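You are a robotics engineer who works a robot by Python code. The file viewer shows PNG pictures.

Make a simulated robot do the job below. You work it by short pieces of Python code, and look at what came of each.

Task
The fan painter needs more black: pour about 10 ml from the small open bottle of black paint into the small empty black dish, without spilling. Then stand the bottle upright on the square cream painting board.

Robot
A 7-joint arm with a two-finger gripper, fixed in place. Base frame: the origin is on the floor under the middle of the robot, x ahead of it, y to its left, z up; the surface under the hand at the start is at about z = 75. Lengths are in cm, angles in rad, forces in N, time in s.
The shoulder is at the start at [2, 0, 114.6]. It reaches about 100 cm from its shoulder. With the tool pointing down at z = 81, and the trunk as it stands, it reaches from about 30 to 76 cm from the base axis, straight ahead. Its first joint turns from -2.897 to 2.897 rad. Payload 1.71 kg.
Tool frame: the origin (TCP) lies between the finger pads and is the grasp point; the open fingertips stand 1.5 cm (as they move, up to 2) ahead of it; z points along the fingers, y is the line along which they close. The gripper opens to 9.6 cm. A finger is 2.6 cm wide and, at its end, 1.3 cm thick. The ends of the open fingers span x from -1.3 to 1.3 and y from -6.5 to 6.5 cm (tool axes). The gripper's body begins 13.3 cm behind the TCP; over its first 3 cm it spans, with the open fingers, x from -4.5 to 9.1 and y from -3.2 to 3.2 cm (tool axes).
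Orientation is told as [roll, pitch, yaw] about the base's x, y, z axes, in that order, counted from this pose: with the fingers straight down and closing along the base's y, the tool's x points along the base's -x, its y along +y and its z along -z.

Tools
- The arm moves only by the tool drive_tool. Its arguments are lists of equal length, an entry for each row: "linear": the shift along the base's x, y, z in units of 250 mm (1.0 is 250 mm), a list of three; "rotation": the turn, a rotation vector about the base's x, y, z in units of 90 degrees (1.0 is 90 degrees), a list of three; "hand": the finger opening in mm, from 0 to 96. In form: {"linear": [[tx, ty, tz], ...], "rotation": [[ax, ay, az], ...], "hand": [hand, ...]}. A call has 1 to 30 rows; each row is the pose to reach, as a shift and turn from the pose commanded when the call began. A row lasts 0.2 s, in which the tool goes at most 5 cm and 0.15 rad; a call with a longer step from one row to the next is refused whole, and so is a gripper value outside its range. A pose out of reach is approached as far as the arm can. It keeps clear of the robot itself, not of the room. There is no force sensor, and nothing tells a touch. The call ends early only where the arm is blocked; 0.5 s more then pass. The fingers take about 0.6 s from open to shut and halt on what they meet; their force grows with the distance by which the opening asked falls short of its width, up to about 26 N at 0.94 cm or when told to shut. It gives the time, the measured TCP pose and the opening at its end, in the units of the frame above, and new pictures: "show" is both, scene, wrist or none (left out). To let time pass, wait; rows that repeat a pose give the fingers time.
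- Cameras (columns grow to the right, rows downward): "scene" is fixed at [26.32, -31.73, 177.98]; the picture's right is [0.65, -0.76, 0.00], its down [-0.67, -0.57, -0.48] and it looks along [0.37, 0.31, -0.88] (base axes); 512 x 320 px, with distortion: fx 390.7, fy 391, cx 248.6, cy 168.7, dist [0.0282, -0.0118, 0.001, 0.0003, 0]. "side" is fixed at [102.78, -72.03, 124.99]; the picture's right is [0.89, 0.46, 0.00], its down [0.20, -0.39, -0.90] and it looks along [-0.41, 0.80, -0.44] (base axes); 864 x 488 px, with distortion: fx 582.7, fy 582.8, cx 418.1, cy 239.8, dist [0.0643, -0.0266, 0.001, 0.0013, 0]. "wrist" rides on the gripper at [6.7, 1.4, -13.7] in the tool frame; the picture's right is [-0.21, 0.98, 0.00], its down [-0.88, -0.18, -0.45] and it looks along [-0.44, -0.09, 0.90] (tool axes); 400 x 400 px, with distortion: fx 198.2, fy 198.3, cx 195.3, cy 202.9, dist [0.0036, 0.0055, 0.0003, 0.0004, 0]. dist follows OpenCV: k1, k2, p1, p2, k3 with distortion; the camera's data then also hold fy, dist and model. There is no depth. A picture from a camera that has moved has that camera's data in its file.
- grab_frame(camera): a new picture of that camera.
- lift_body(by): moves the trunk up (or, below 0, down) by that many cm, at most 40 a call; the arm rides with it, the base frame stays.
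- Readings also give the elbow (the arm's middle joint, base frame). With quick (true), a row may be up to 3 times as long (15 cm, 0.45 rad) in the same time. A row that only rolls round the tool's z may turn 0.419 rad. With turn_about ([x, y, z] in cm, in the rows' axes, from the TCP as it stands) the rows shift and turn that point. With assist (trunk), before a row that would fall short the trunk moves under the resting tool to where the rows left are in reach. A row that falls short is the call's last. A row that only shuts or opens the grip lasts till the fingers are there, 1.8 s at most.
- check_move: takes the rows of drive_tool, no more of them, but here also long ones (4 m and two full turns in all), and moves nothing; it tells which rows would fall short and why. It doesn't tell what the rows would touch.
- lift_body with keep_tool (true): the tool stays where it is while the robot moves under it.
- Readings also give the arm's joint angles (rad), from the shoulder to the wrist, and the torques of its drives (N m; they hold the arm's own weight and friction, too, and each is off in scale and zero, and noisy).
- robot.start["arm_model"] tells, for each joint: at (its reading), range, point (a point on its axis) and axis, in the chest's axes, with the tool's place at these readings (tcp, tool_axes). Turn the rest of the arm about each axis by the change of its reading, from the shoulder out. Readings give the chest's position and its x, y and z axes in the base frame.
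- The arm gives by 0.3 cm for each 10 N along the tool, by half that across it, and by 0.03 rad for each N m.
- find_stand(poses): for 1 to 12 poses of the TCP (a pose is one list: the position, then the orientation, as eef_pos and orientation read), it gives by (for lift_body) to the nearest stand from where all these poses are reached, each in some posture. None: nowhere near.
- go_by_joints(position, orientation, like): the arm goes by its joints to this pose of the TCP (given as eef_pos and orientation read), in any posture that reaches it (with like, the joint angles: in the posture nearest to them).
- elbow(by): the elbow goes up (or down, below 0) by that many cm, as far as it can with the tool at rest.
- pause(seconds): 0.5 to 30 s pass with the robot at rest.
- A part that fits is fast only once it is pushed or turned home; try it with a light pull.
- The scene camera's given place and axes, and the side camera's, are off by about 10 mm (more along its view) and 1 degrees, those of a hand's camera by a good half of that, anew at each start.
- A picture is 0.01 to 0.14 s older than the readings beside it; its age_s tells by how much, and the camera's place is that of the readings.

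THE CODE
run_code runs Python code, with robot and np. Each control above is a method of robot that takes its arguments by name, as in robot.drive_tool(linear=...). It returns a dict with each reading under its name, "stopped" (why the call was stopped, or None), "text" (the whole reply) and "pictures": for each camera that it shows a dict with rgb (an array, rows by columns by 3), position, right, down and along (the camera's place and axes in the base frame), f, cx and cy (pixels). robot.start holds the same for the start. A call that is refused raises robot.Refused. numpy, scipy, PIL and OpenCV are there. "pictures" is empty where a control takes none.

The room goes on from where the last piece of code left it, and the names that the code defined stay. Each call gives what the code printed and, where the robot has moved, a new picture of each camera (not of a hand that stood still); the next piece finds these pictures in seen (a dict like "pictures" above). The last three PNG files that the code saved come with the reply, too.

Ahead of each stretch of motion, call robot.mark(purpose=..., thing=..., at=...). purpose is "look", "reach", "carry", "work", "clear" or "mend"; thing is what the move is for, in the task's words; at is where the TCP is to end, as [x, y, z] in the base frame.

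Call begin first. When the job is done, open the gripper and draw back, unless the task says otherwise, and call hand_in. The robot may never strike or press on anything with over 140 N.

Request:
begin()

```text
The code runs in /workdir/runs/start0.
time: 0.0
eef_pos: [58.7, 11.86, 105.76]
orientation: [-0.001, 0.001, 0.0]
width: 9.62
joint angles: [-0.133, 0.572, 0.124, 1.541, -0.084, 1.018, 0.281]
joint torques: [0.23, -23.44, -1.74, -9.06, 0.06, -0.03, 0.23]
elbow: [26.84, 3.85, 146.1]
trunk travel left (down, up): [-22.5, 16.1]
chest position: [1.9, 0.13, 114.37]
chest axes: [[0.9999, 0.0001, -0.0167], [-0.0001, 1.0, 0.0], [0.0167, 0.0, 0.9999]]
at 0 s; pictures: scene, wrist, side
```

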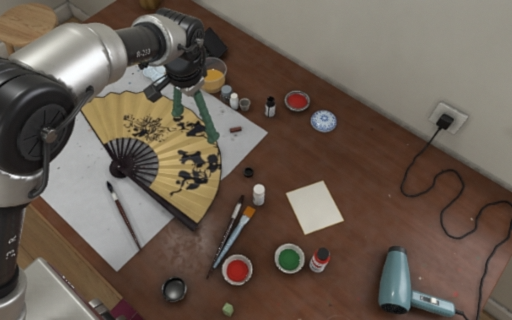

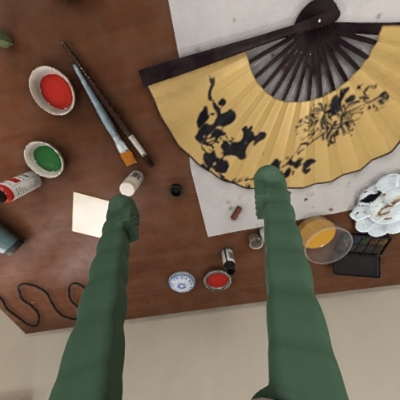

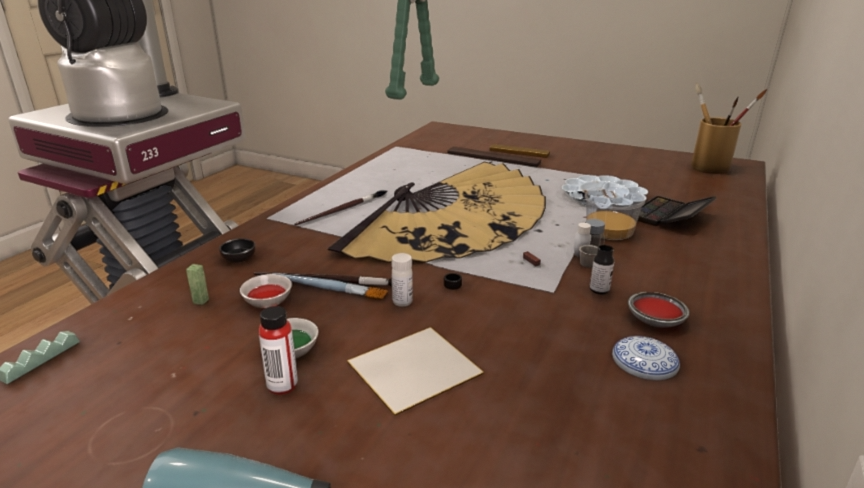

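```python
import cv2, json
from PIL import Image
S=robot.start
print(S.keys())
for k,v in S['pictures'].items():
    print(k,{a:b for a,b in v.items() if a!='rgb'})
print(S['arm_model'])
print(S['text'])
def crop(p,x0,y0,x1,y1,s,name):
    im=Image.fromarray(p['rgb']).crop((x0,y0,x1,y1)).resize((int((x1-x0)*s),int((y1-y0)*s)),Image.BICUBIC); im.save(name); return im
P0=S['pictures']
crop(P0['side'],520,170,740,390,5,'a.png')
crop(P0['scene'],130,50,390,320,4,'b.png')
crop(P0['wrist'],0,0,400,400,3,'c.png')
```

```text
dict_keys(['stopped', 'text', 'time', 'eef_pos', 'orientation', 'width', 'joint angles', 'joint torques', 'elbow', 'trunk travel left (down, up)', 'chest position', 'chest axes', 'pictures', 'arm_model'])
scene {'position': array([ 26.32, -31.73, 177.98]), 'right': array([ 0.6459, -0.7634,  0.    ]), 'down': array([-0.6688, -0.5659, -0.4821]), 'along': array([ 0.3681,  0.3114, -0.8761]), 'f': 390.7, 'cx': 248.6, 'cy': 168.7, 'fy': 391.0, 'dist': array([ 0.0282, -0.0118,  0.001 ,  0.0003,  0.    ]), 'model': 'radial', 'age_s': 0.124}
wrist {'position': array([ 52.07,  13.49, 119.5 ]), 'right': array([ 2.067e-01,  9.784e-01, -6.000e-04]), 'down': array([ 0.8771, -0.185 ,  0.4433]), 'along': array([ 0.4337, -0.0921, -0.8963]), 'f': 198.2, 'cx': 195.3, 'cy': 202.9, 'fy': 198.3, 'dist': array([0.0036, 0.0055, 0.0003, 0.0004, 0.    ]), 'model': 'radial', 'age_s': 0.047}
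side {'position': array([102.78, -72.03, 124.99]), 'right': array([0.8889, 0.4581, 0.    ]), 'down': array([ 0.2003, -0.3887, -0.8993]), 'along': array([-0.412 ,  0.7994, -0.4373]), 'f': 582.7, 'cx': 418.1, 'cy': 239.8, 'fy': 582.8, 'dist': array([ 0.0643, -0.0266,  0.001 ,  0.0013,  0.    ]), 'model': 'radial', 'age_s': 0.092}
{'at': [-0.13317, 0.57317, 0.12392, 1.54043, -0.08325, 1.01823, 0.28047], 'range': [[-2.86234, 2.86234], [-1.46608, 2.05949], [-2.56563, 2.56563], [0.03491, 2.56563], [-2.86234, 2.86234], [-2.00713, 2.00713], [-3.00197, 3.00197]], 'point': [[0.37, 0.0, -16.89], [0.09, 0.0, 0.05], [6.41, 0.87, 10.3], [24.31, 3.79, 32.2], [35.24, 6.58, 30.15], [54.39, 11.98, 18.72], [54.61, 11.98, 11.72]], 'axis': [[0.0167, 0.0, -0.9999], [-0.1327, 0.9911, -0.0022], [0.5233, 0.072, 0.8491], [-0.2358, 0.9697, 0.0632], [0.8344, 0.2354, -0.4984], [-0.2765, 0.961, -0.009], [0.0321, -0.0001, -0.9995]], 'slides': [False, False, False, False, False, False, False], 'tcp': [55.21, 11.98, -6.97], 'tool_axes': [[-0.9995, 0.0003, -0.0321], [0.0003, 1.0, -0.0001], [0.0321, -0.0001, -0.9995]]}
time: 0.0
eef_pos: [58.7, 11.86, 105.76]
orientation: [-0.001, 0.001, 0.0]
width: 9.62
joint angles: [-0.133, 0.572, 0.124, 1.541, -0.084, 1.018, 0.281]
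joint torques: [0.23, -23.44, -1.74, -9.06, 0.06, -0.03, 0.23]
elbow: [26.84, 3.85, 146.1]
trunk travel left (down, up): [-22.5, 16.1]
chest position: [1.9, 0.13, 114.37]
chest axes: [[0.9999, 0.0001, -0.0167], [-0.0001, 1.0, 0.0], [0.0167, 0.0, 0.9999]]
at 0 s; pictures: a.png, b.png, c.png
```

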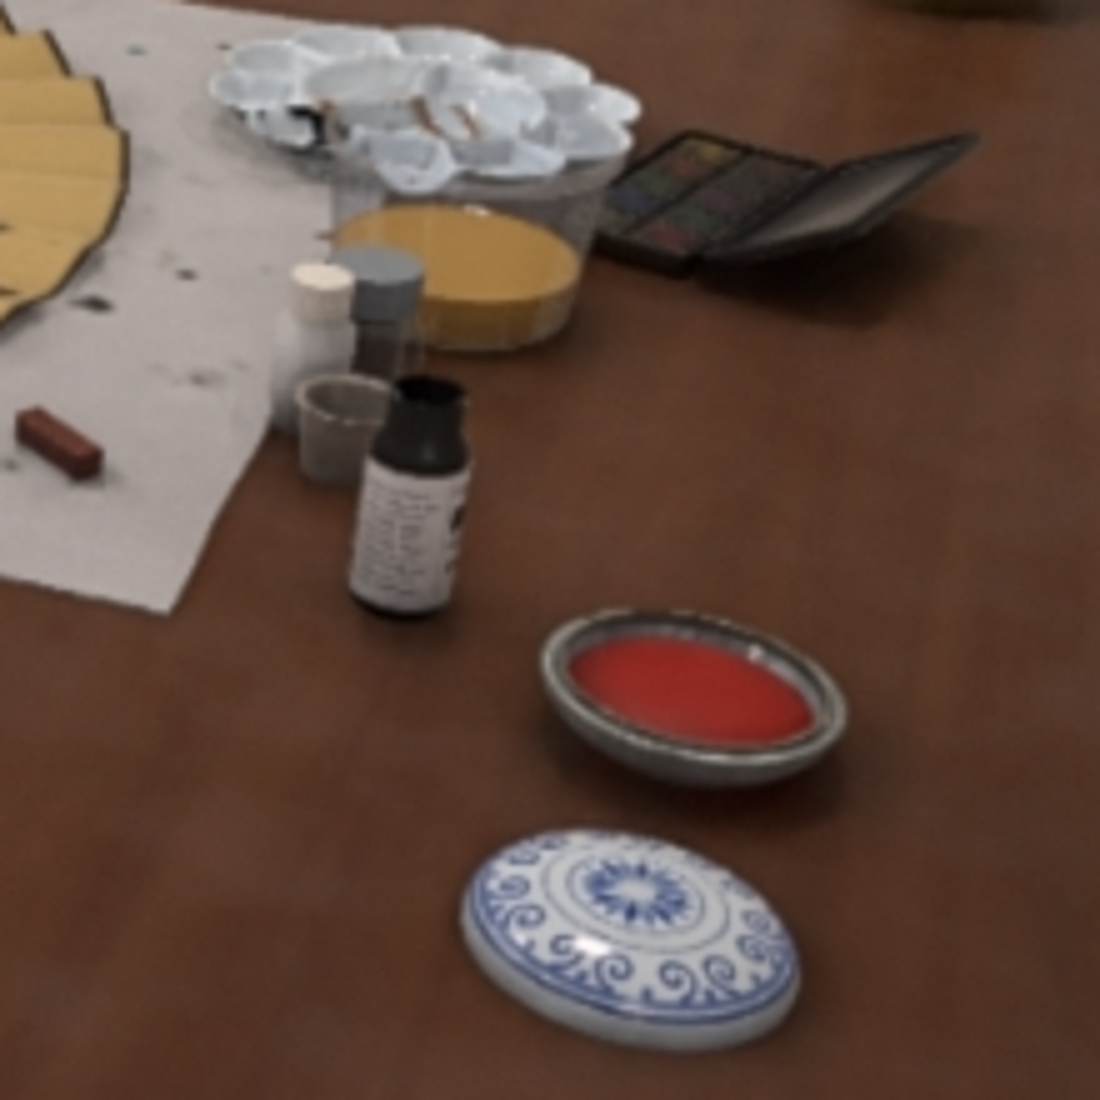

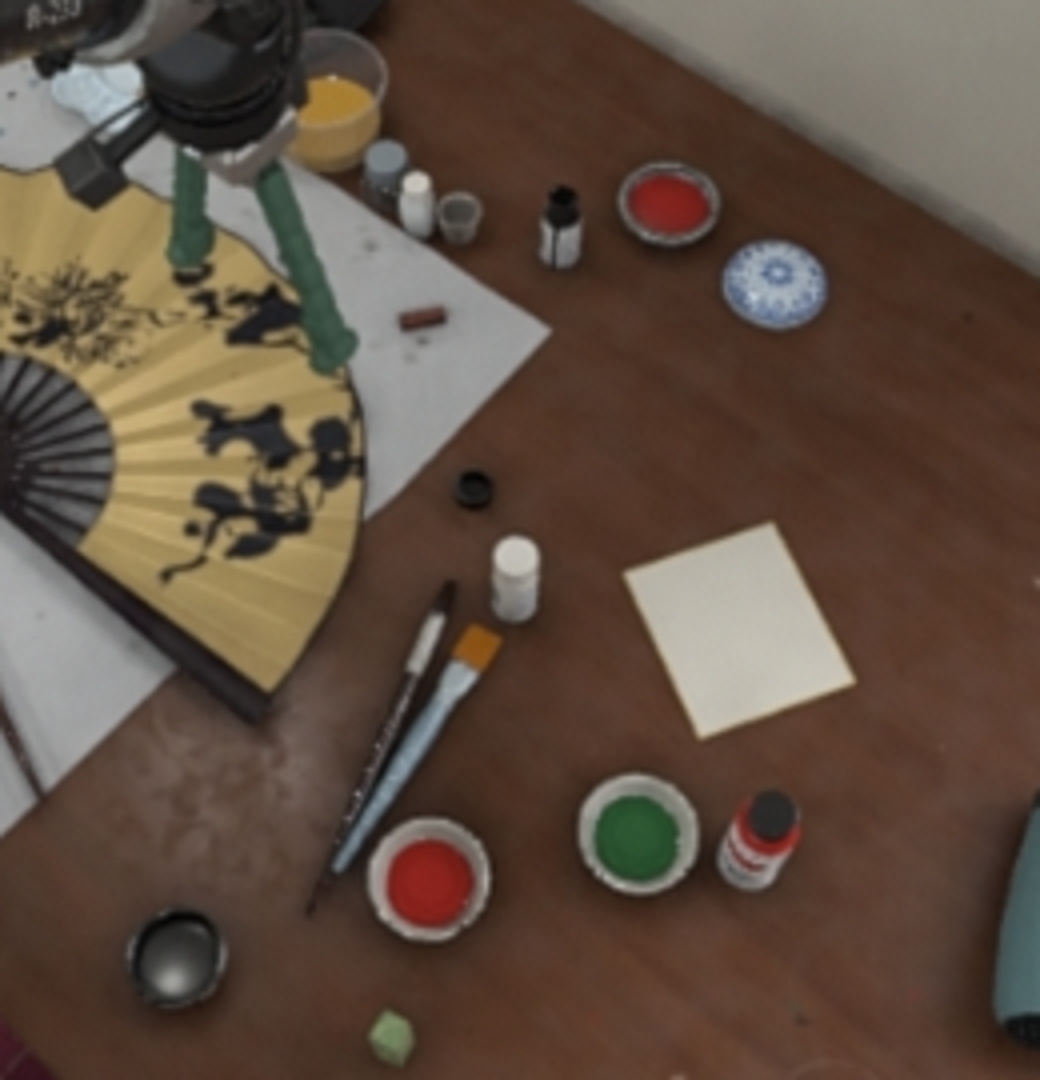

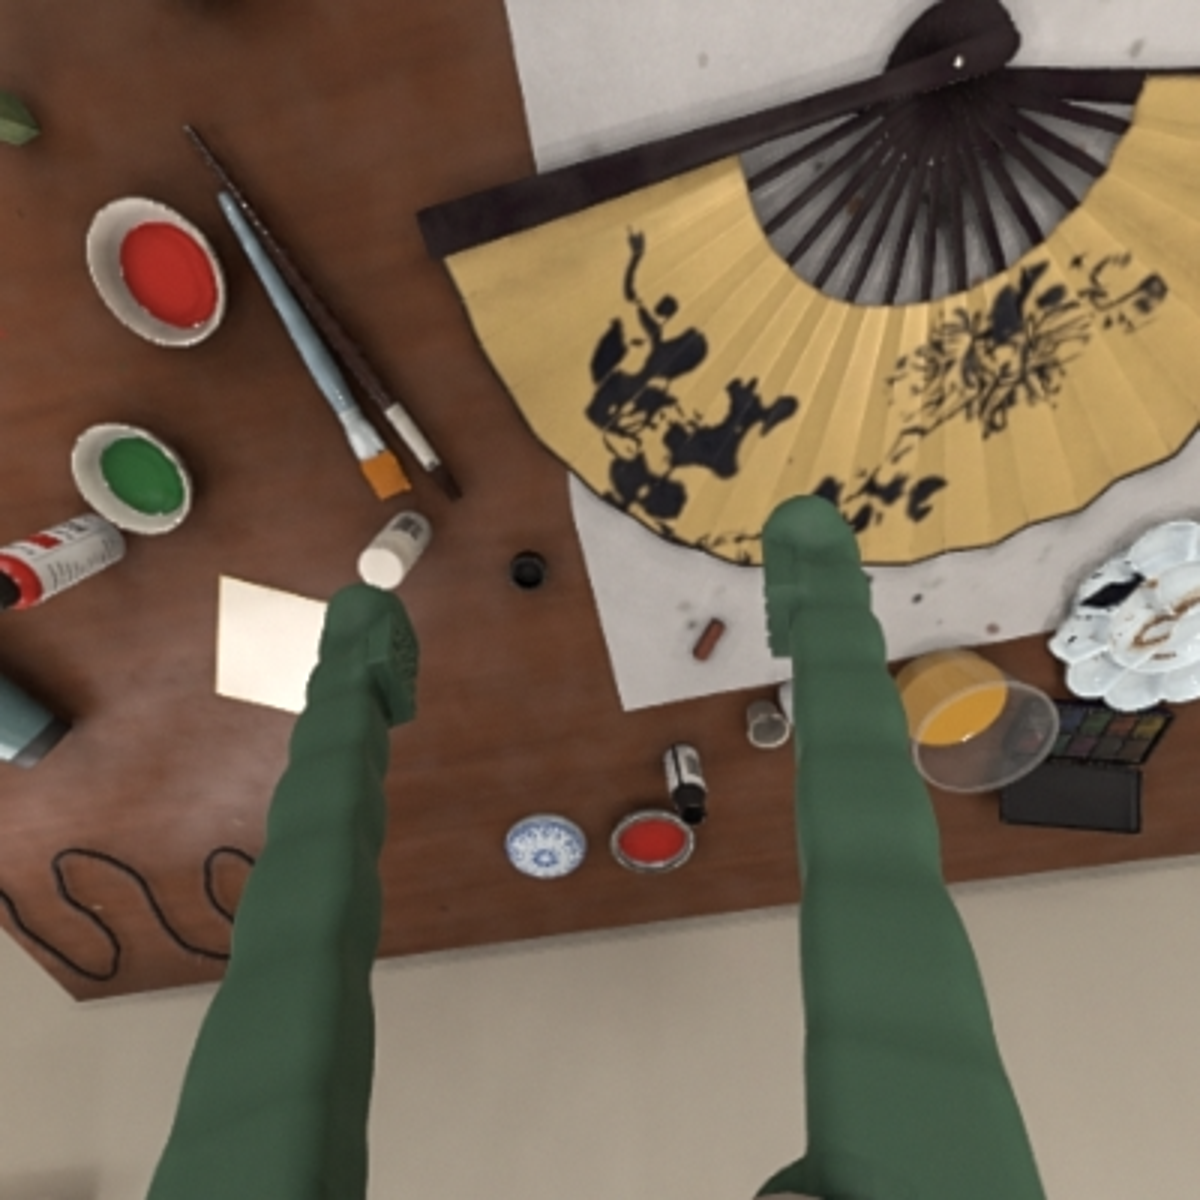

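```python
def avg(cam,n=6):
    ps=[robot.grab_frame(camera=cam) for _ in range(n)]
    ps=[p['pictures'][cam] for p in ps]
    q=dict(ps[0]); q['rgb']=np.mean([p['rgb'].astype(float) for p in ps],0).round().astype(np.uint8)
    print(cam,np.std([p['rgb'].astype(float) for p in ps],0).mean())
    return q
A0={c:avg(c) for c in ['scene','side','wrist']}
from PIL import ImageDraw
def zoom(p,x0,y0,x1,y1,s,name=None,gam=1.0,step=10,pts=None):
    a=p['rgb'] if isinstance(p,dict) else p
    a=(255*(a/255.)**gam).astype(np.uint8)
    im=Image.fromarray(a).crop((x0,y0,x1,y1)).resize((int((x1-x0)*s),int((y1-y0)*s)),Image.BICUBIC)
    d=ImageDraw.Draw(im)
    # pixel centre u  <-> (u-x0+0.5)*s
    for u in range((x0//step+1)*step,x1,step):
        X=(u-x0+.5)*s; d.line([X,0,X,8],fill=(0,255,255)); d.text((X+2,8),str(u),fill=(0,255,255))
    for v in range((y0//step+1)*step,y1,step):
        Y=(v-y0+.5)*s; d.line([0,Y,8,Y],fill=(0,255,255)); d.text((10,Y-4),str(v),fill=(0,255,255))
    if pts is not None:
        for (u,v) in pts:
            X=(u-x0+.5)*s;Y=(v-y0+.5)*s; d.ellipse([X-1.5,Y-1.5,X+1.5,Y+1.5],fill=(0,255,0))
    if name: im.save(name)
    return im
zoom(A0['side'],170,200,510,430,4,'a.png',step=20)
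zoom(A0['side'],575,230,635,310,14,'b.png',gam=0.6)
zoom(A0['side'],205,225,275,275,16,'c.png',gam=0.6)
```

```text
scene 0.6630241104803898
side 0.6679175499240751
wrist 4.950133545873951
at 0 s; pictures: a.png, b.png, c.png
```

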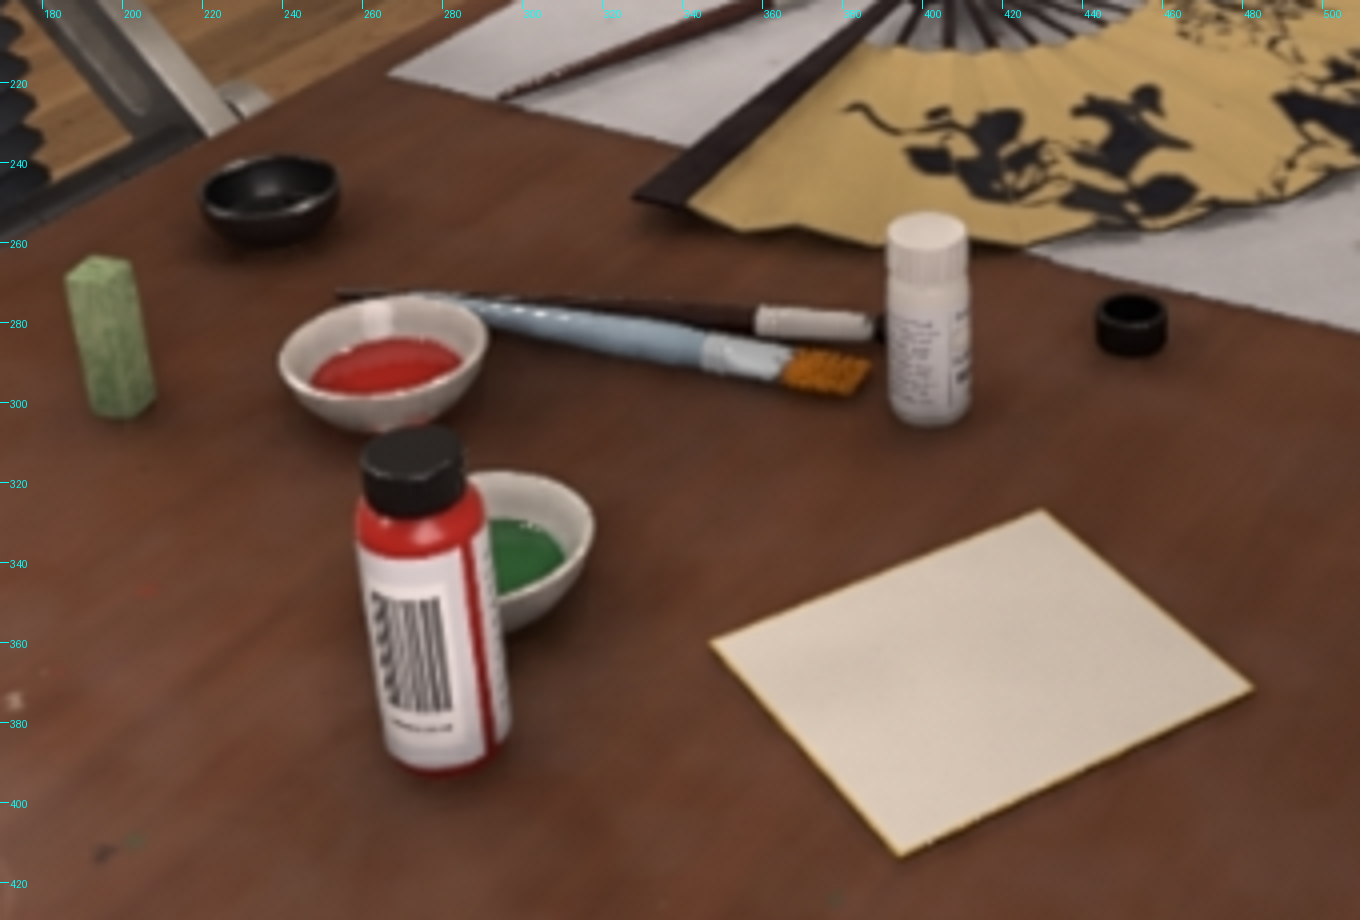

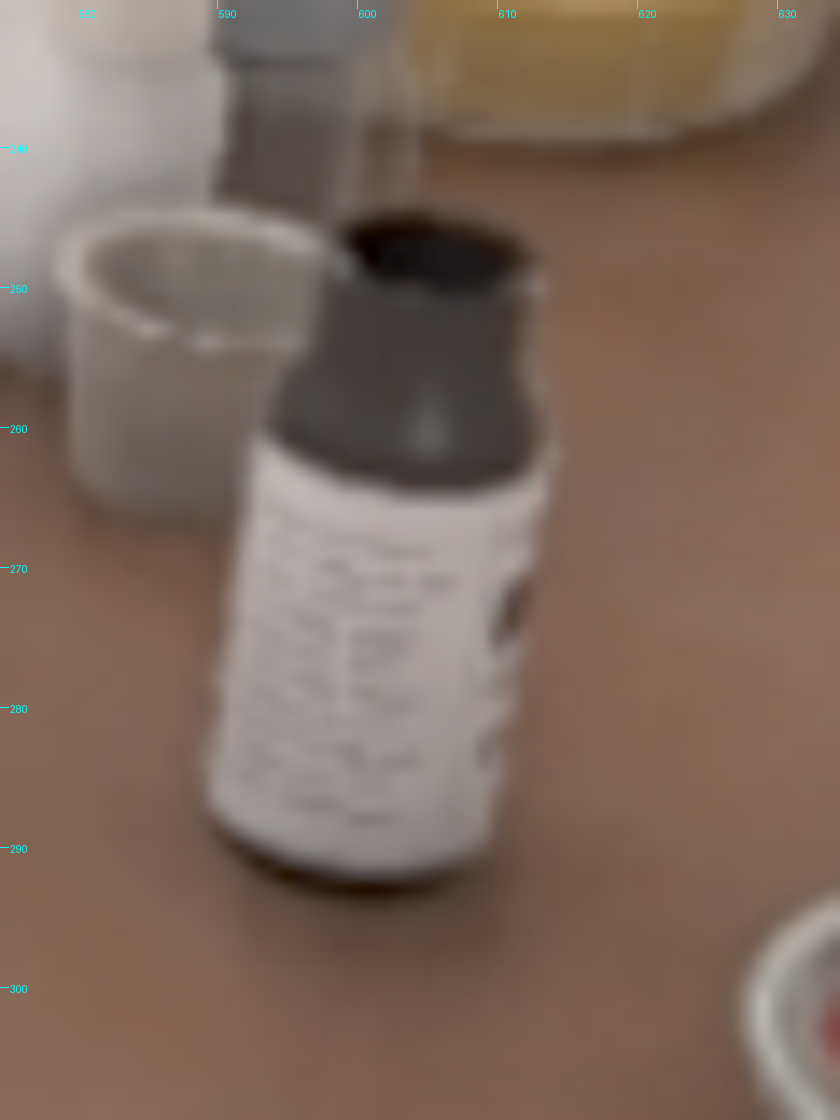

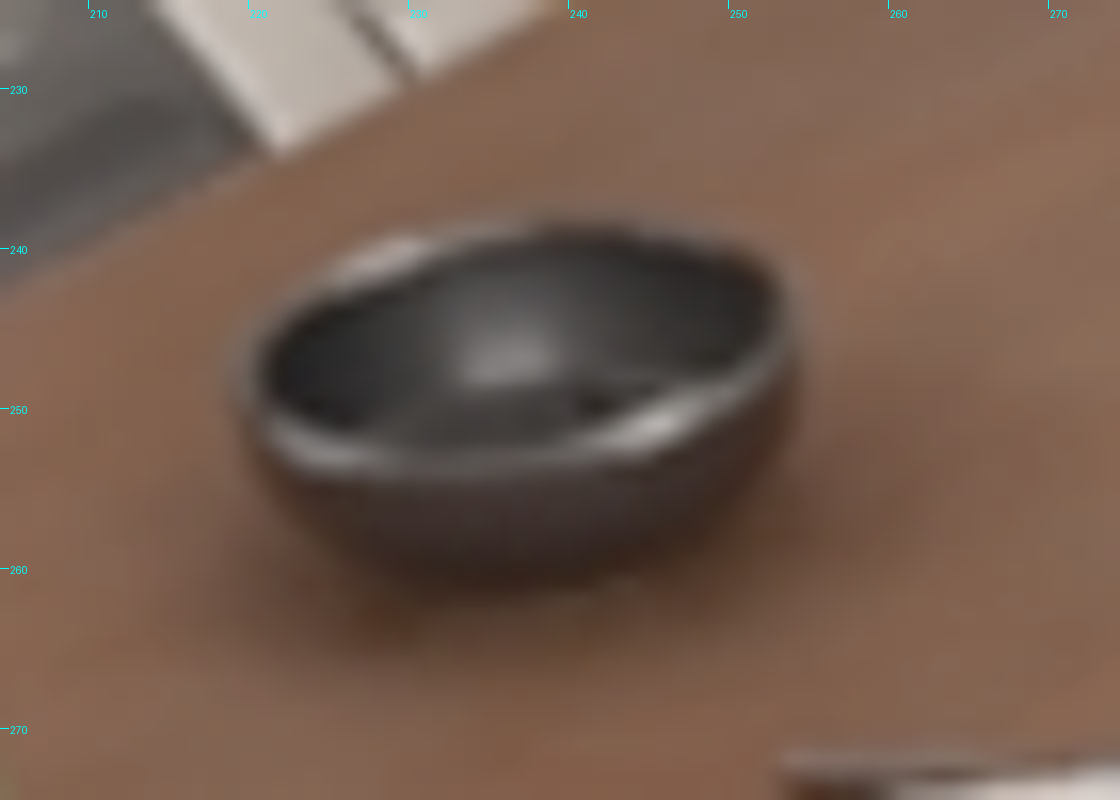

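```python
zoom(A0['scene'],150,155,350,320,6,'a.png',step=10)
zoom(A0['scene'],190,55,350,185,7,'b.png',step=10)
zoom(A0['wrist'],0,120,280,320,5,'c.png',step=10)
```

```text
at 0 s; pictures: a.png, b.png, c.png
```

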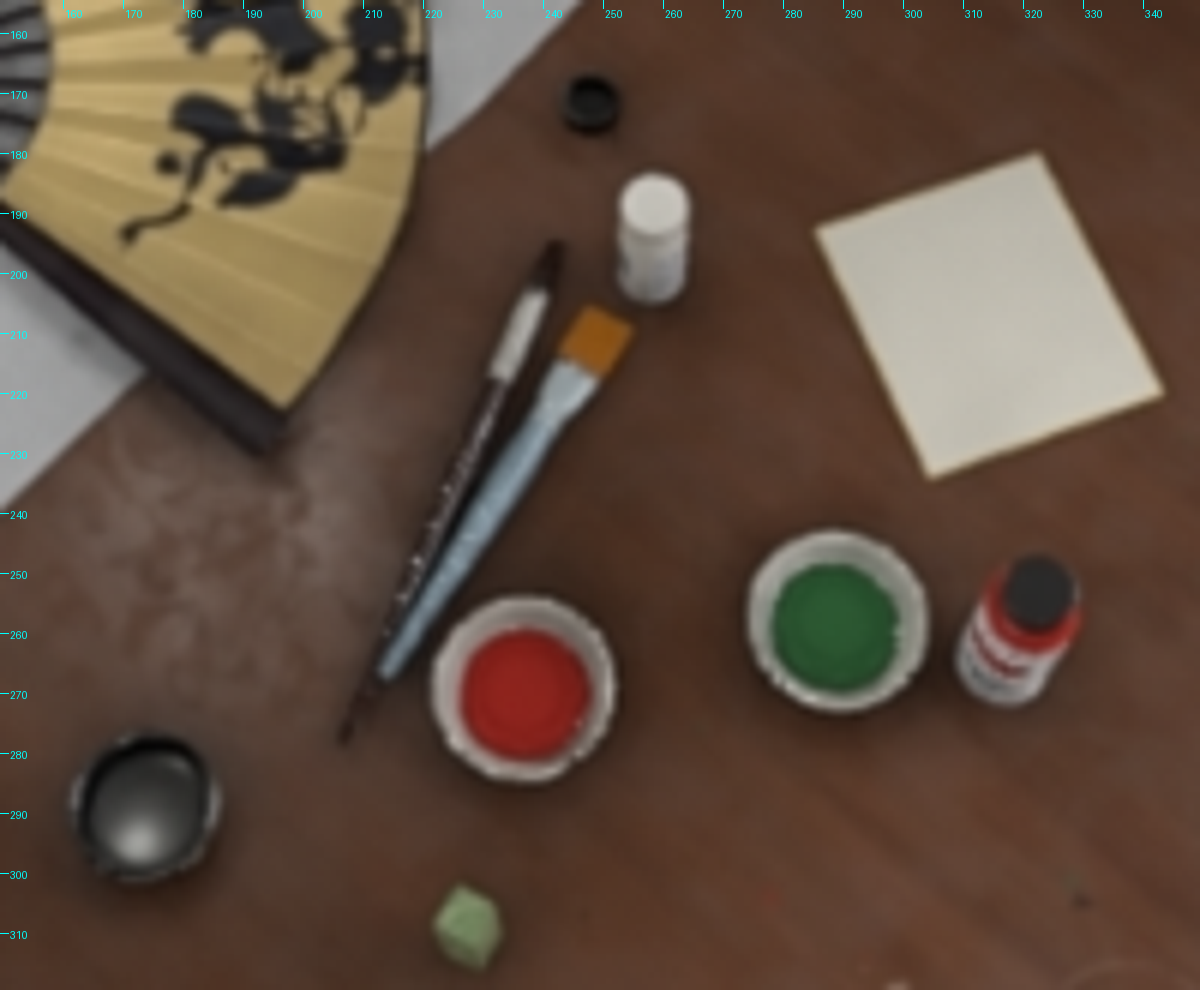

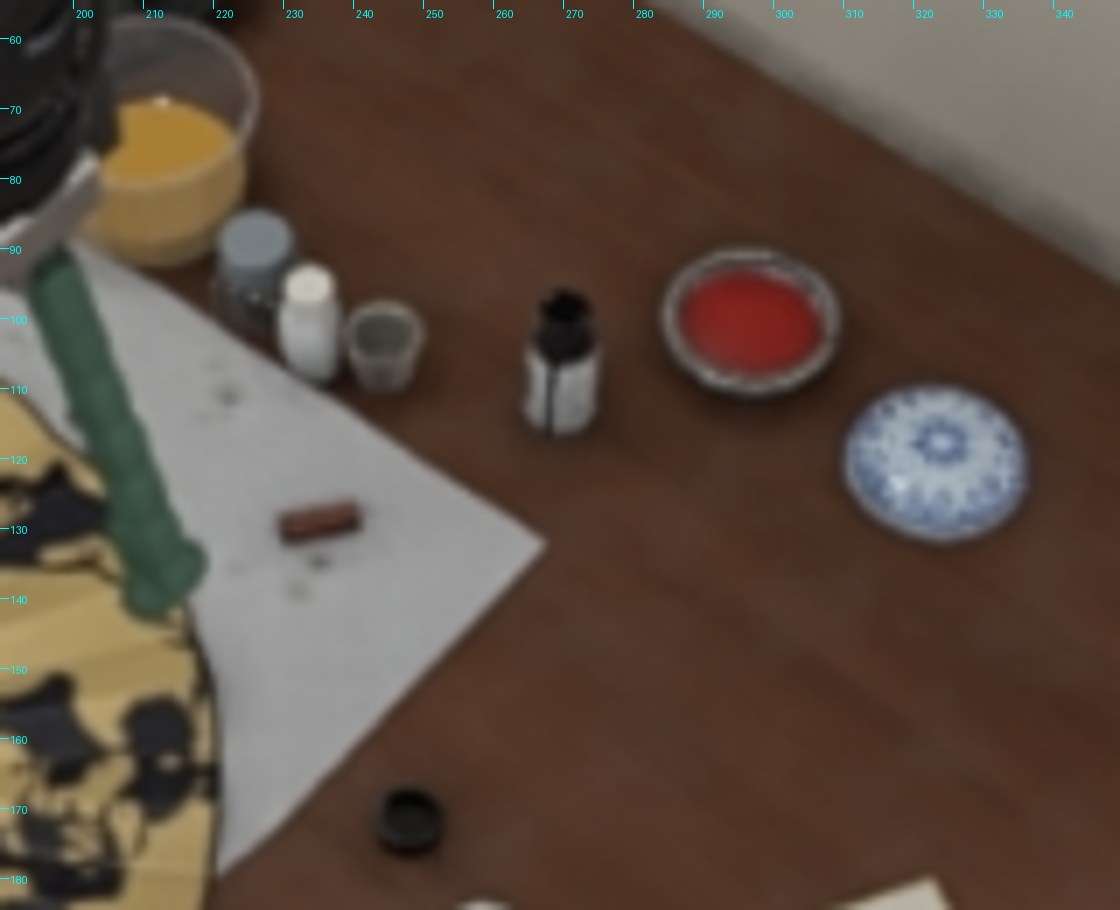

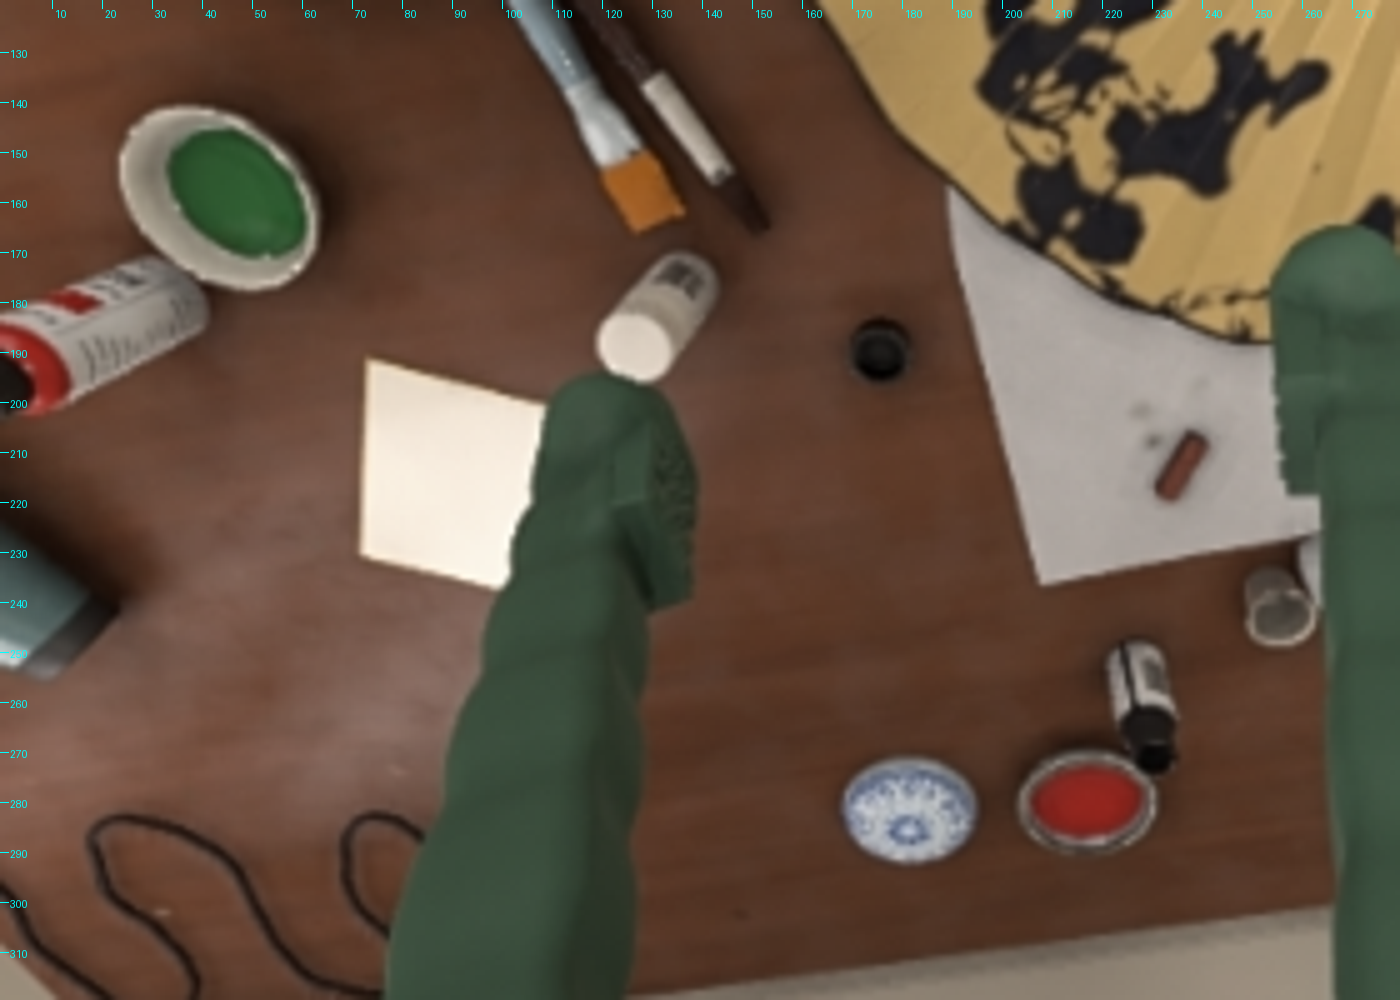

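```python
zoom(A0['side'],500,200,720,400,5,'a.png',step=10)
zoom(A0['side'],340,0,560,230,5,'b.png',step=10)
zoom(A0['scene'],20,60,240,290,5,'c.png',step=10)
```

```text
at 0 s; pictures: a.png, b.png, c.png
```

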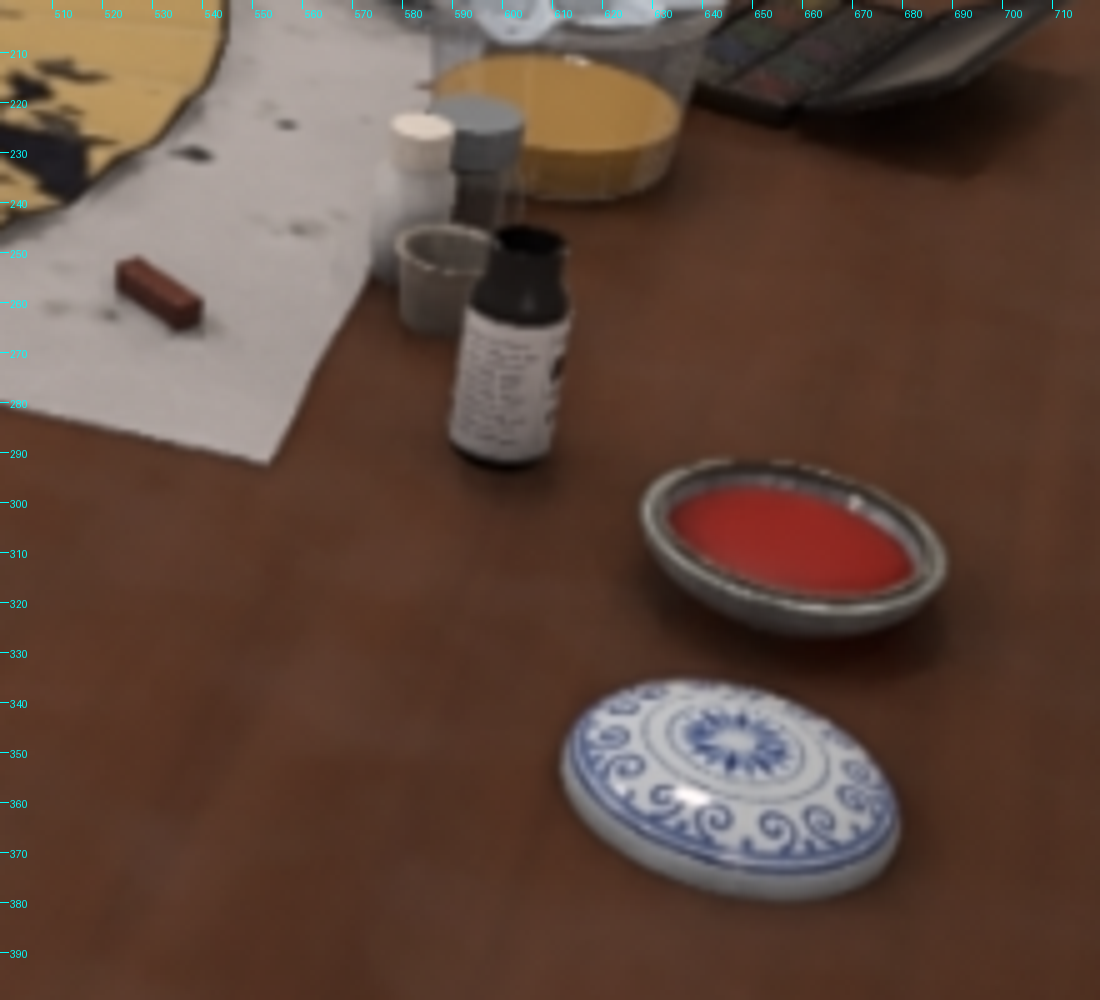

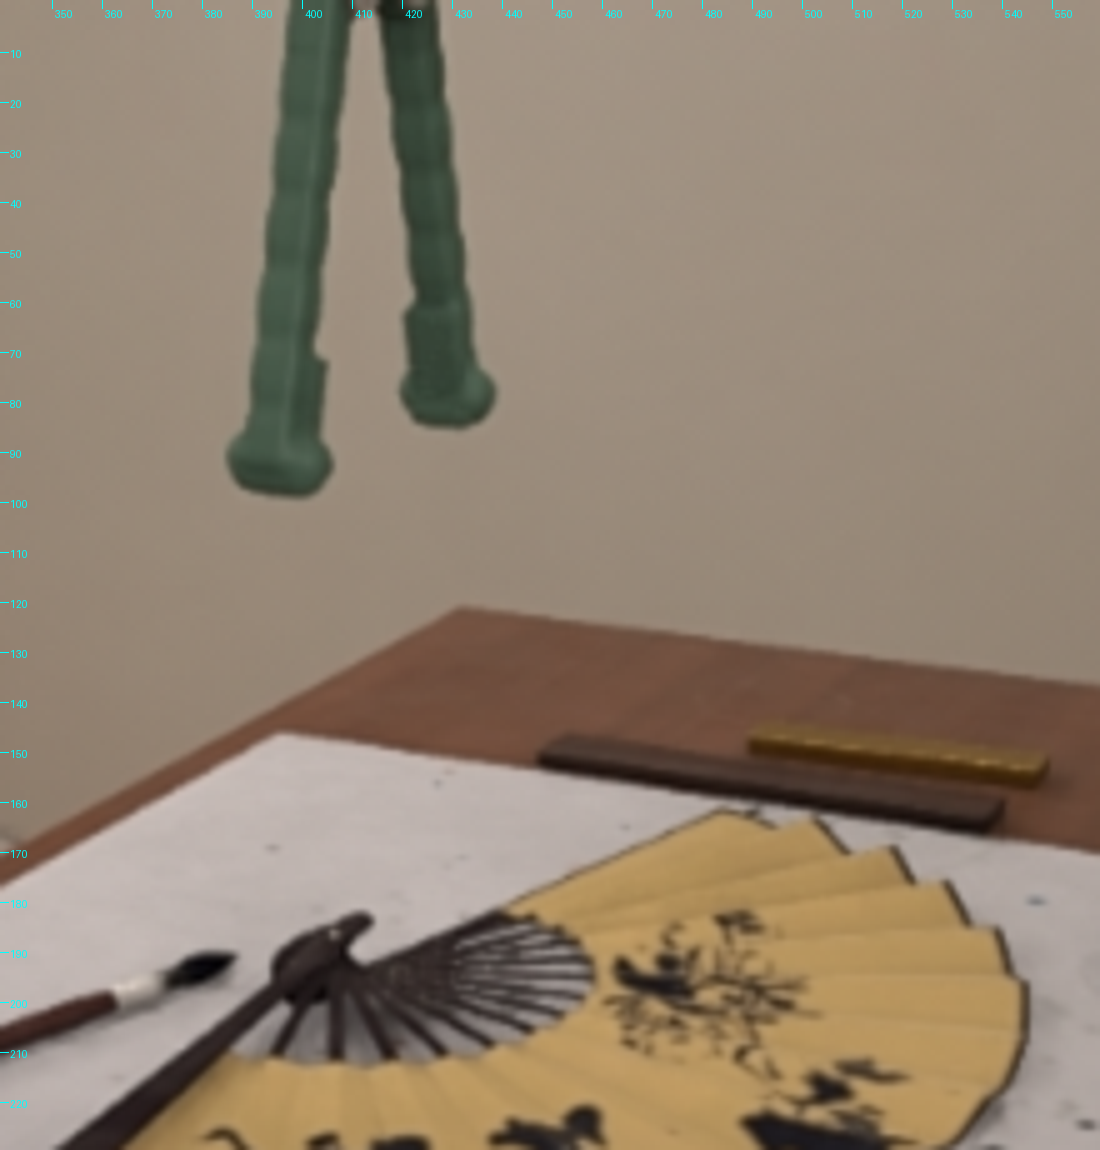

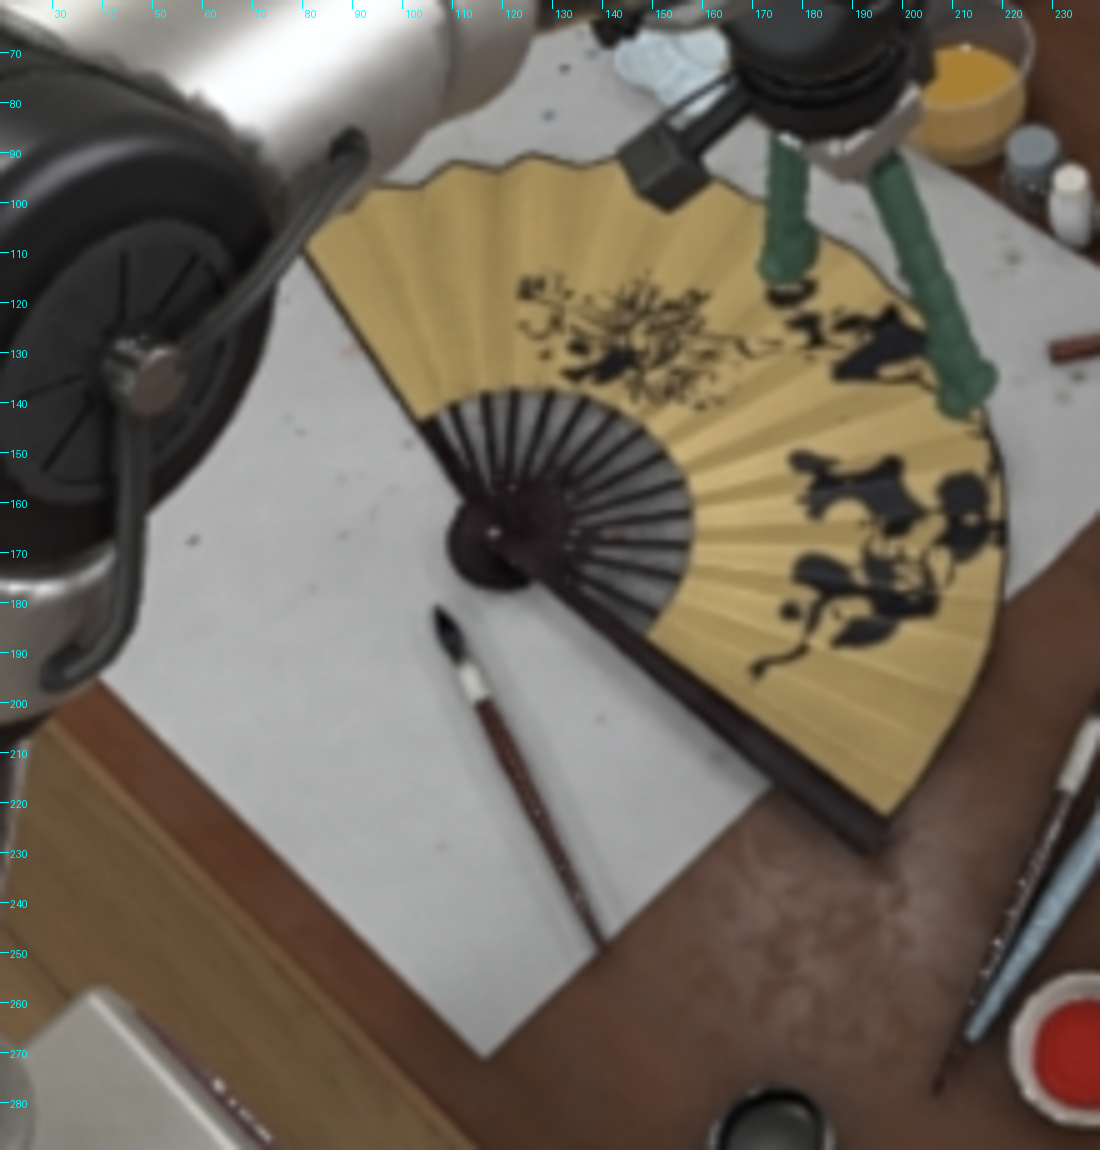

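```python
from scipy.spatial.transform import Rotation as Rot
from scipy.optimize import least_squares
np.set_printoptions(precision=3,suppress=True,linewidth=150)
def Z(x0,y0,s): return lambda X,Y:(X/s+x0-.5,Y/s+y0-.5)
sa=Z(150,155,6); sb=Z(190,55,7); sc=Z(20,60,5)
da=Z(170,200,4); db=Z(575,230,14); dc=Z(205,225,16); da2=Z(500,200,5); db2=Z(340,0,5)
wc=Z(0,120,5); w3=Z(0,0,3)
R0=np.diag([-1.,1,-1])
def Rtool(o): return Rot.from_euler('xyz',o).as_matrix()@R0
def camR(p): 
    M=np.array([p['right'],p['down'],p['along']]).T
    U,_,Vt=np.linalg.svd(M); return U@Vt
def corrected(p,d):
    # d: 6 vector in camera frame (shift cm, rotvec)
    R=camR(p); return p['position']+R@d[:3], R@Rot.from_rotvec(d[3:6]).as_matrix()
def proj(p,d,X):
    C,R=corrected(p,d); Y=(np.atleast_2d(X)-C)@R
    x=Y[:,0]/Y[:,2]; y=Y[:,1]/Y[:,2]; k1,k2,p1,p2,k3=p['dist']; r2=x*x+y*y
    f=1+k1*r2+k2*r2*r2+k3*r2**3
    xd=x*f+2*p1*x*y+p2*(r2+2*x*x); yd=y*f+p1*(r2+2*y*y)+2*p2*x*y
    return np.c_[p['f']*xd+p['cx'],p['fy']*yd+p['cy']]
def ray(p,d,uv):
    C,R=corrected(p,d)
    K=np.array([[p['f'],0,p['cx']],[0,p['fy'],p['cy']],[0,0,1]])
    xy=cv2.undistortPoints(np.array([[uv]],float),K,np.array(p['dist']))[0,0]
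    v=R@np.r_[xy,1]; return C,v/np.linalg.norm(v)
def onz(p,d,uv,z):
    C,v=ray(p,d,uv); return C+v*(z-C[2])/v[2]
views={'scene':('scene',A0['scene']),'side':('side',A0['side']),'w0':('wrist',A0['wrist'])}
obs={
'b1':{'scene':sa(813,230),'side':da(1043,508)},
'b2':{'scene':sa(1041,151),'side':da(1255,688)},
'b3':{'scene':sa(1165,394),'side':da(899,858),'w0':wc(359,555)},
'b4':{'scene':sa(930,481),'side':da(708,643),'w0':wc(367,358)},
'white':{'scene':sa(655,203),'side':da(927,231),'w0':wc(635,346)},
'redcap':{'scene':sa(1040,590),'side':da(412,452)},
'reddish':{'scene':sa(523,688),'side':da(384,347),'w0':w3(156,272)},
'greendish':{'scene':sa(838,621),'w0':wc(219,198)},
'dish':{'scene':sa(146,803),'side':dc(517,345)},
'cap':{'scene':sa(591,99),'side':da(1131,308),'w0':wc(880,355)},
'pap1':{'scene':sb(548,543),'side':da2(270,465),'w0':wc(1041,586)},
'pap2':{'scene':sc(484,1059),'side':da(386,74)},
'lid':{'scene':sb(941,442),'side':da2(738,741),'w0':wc(908,830)},
'fardish':{'scene':sb(751,321),'side':da2(793,536),'w0':wc(1088,801)},
'mouth':{'scene':sb(566,307),'side':db(437,255),'w0':wc(1154,757)},
'cup':{'scene':sb(385,332),'side':da2(449,250),'w0':wc(1281,620)},
'spot':{'scene':sb(319,562),'side':da2(110,314),'w0':wc(1153,441)},
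'pivot':{'scene':sc(493,533),'side':db2(335,934),'w0':w3(958,61)},
'btail':{'scene':sa(343,742),'side':da(335,295),'w0':w3(186,127)},
'fanc':{'scene':sa(283,407),'side':da(688,205),'w0':w3(445,258)},
'spot2':{'scene':sc(193,540),'side':db2(272,848)},
'spot3':{'scene':sc(548,116),'side':db2(1036,901)},
'tipR':{'scene':sc(967,385),'side':db2(280,462)},
'tipL':{'scene':sc(787,255),'side':db2(448,393)},
}
flat=['pap1','pap2','spot','spot2','spot3']
boardp=['b1','b2','b3','b4']
def tri(o,D):
    A=np.zeros((3,3));b=np.zeros(3)
    for v,uv in o.items():
        C,r=ray(views[v][1],D[views[v][0]],uv); M=np.eye(3)-np.outer(r,r); A+=M;b+=M@C
    return np.linalg.solve(A,b)
D={c:np.zeros(6) for c in ['scene','side','wrist']}
known={}
def BA(verbose=True):
    global D,PTS
    names=list(obs)
    x0=np.r_[D['scene'],D['side'],D['wrist'],75,75.2,np.concatenate([tri(obs[n],D) for n in names])]
    def res(x,rep=False):
        d={'scene':x[:6],'side':x[6:12],'wrist':x[12:18]}; pts=dict(zip(names,x[20:].reshape(-1,3)))
        r=[]
        for c,k in [('scene',1),('side',1),('wrist',.55)]:
            r+=list(d[c][:3]/(k*np.array([.55,.55,.9])))+list(d[c][3:]/(k*0.012))
        for n in names:
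            for v,uv in obs[n].items():
                e=proj(views[v][1],d[views[v][0]],pts[n])[0]-uv
                r+=list(e/(0.8 if n.startswith('tip') else 0.4))
                if rep and np.abs(e).max()>0.7: print('  res',n,v,e)
        for n in flat: r.append((pts[n][2]-x[18])/0.08)
        for n in boardp: r.append((pts[n][2]-x[19])/0.04)
        r.append((x[18]-75.05)/0.5)
        for (a,b,T,R) in tips:
            m=R.T@((pts[a]+pts[b])/2-T); r+=[m[0]/.15,m[1]/.15,(m[2]-0.6)/.4]
        return np.array(r)
    s=least_squares(res,x0,loss='soft_l1',f_scale=1.5); x=s.x
    D={'scene':x[:6],'side':x[6:12],'wrist':x[12:18]}; PTS=dict(zip(names,x[20:].reshape(-1,3)))
    if verbose:
        res(x,True); print(D,x[18:20],s.cost)
        for n in names: print(n,PTS[n])
tips=[('tipR','tipL',np.array(S['eef_pos']),Rtool(S['orientation']))]
BA()
```

```text
{'scene': array([ 0.357, -0.082, -0.938,  0.009, -0.003, -0.005]), 'side': array([-0.318,  0.181,  1.009, -0.008,  0.002,  0.008]), 'wrist': array([-0.117,  0.014,  0.176, -0.01 , -0.001, -0.002])} [75.106 75.185] 12.11307445256349
b1 [71.384 -7.769 75.18 ]
b2 [ 81.982 -13.777  75.196]
b3 [ 75.355 -25.688  75.182]
b4 [ 64.761 -19.777  75.184]
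white [64.342 -3.322 82.83 ]
redcap [ 59.921 -27.208  85.776]
reddish [ 44.851 -12.23   77.359]
greendish [ 56.086 -20.828  77.237]
dish [30.891 -3.307 77.176]
cap [69.264  4.86  76.481]
pap1 [84.842  9.748 75.083]
pap2 [24.225 12.038 75.114]
lid [100.041  -1.204  76.761]
fardish [100.061   9.892  76.721]
mouth [91.064 14.149 82.499]
cup [87.502 21.906 77.82 ]
spot [77.185 16.994 75.128]
pivot [44.886 34.793 77.729]
btail [38.269 -7.651 75.699]
fanc [47.536  5.065 76.162]
spot2 [33.297 49.838 75.12 ]
spot3 [69.652 59.308 75.087]
tipR [ 58.731   6.134 105.224]
tipL [ 58.688  17.683 105.203]
at 0 s; pictures: none, as the robot has not moved
```

```python
def circ(c,r,z,n=60):
    t=np.linspace(0,2*np.pi,n,endpoint=False); return np.c_[c[0]+r*np.cos(t),c[1]+r*np.sin(t),np.full(n,z)]
B=PTS['mouth'][:2].copy(); DI=PTS['dish'][:2].copy()
pb=np.vstack([circ(B,1.62,75.4),circ(B,1.62,80.3),circ(B,1.1,82.5)])
zoom(A0['side'],575,230,635,310,14,'a.png',gam=0.6,pts=proj(A0['side'],D['side'],pb))
pd=np.vstack([circ(DI,3.25,77.18),circ(DI,1.6,75.5)])
i1=zoom(A0['side'],205,225,275,275,12,gam=0.6,pts=proj(A0['side'],D['side'],pd))
i2=zoom(A0['scene'],150,265,200,315,12,gam=0.6,pts=proj(A0['scene'],D['scene'],pd))
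def side_by(ims,name):
    W=sum(i.width for i in ims);H=max(i.height for i in ims); o=Image.new('RGB',(W,H));x=0
    for i in ims:o.paste(i,(x,0));x+=i.width
    o.save(name)
side_by([i1,i2],'b.png')
i1=zoom(A0['scene'],250,85,290,125,16,gam=0.5,pts=proj(A0['scene'],D['scene'],pb))
i2=zoom(A0['wrist'],208,240,248,280,16,gam=0.5,pts=proj(A0['wrist'],D['wrist'],pb))
side_by([i1,i2],'c.png')
print('seal',tri({'scene':sa(468,940),'side':da(99,268)},D))
print('chest corner',tri({'scene':sc(95,990),'side':(240,103)},D))
c=tri({'scene':sc(95,990),'side':(240,103)},D)
print(onz(A0['side'],D['side'],(123,148),c[2]),onz(A0['side'],D['side'],(10,118),c[2]))
r=robot.grab_frame(camera='side'); print(r.keys(), r['text'])
```

```text
seal [ 35.584 -17.503  81.024]
chest corner [15.981 17.827 96.561]
[ 20.692 -13.187  96.561] [-12.434  -9.952  96.561]
dict_keys(['stopped', 'text', 'taken', 'pictures']) taken
at 0 s; pictures: a.png, b.png, c.png
```

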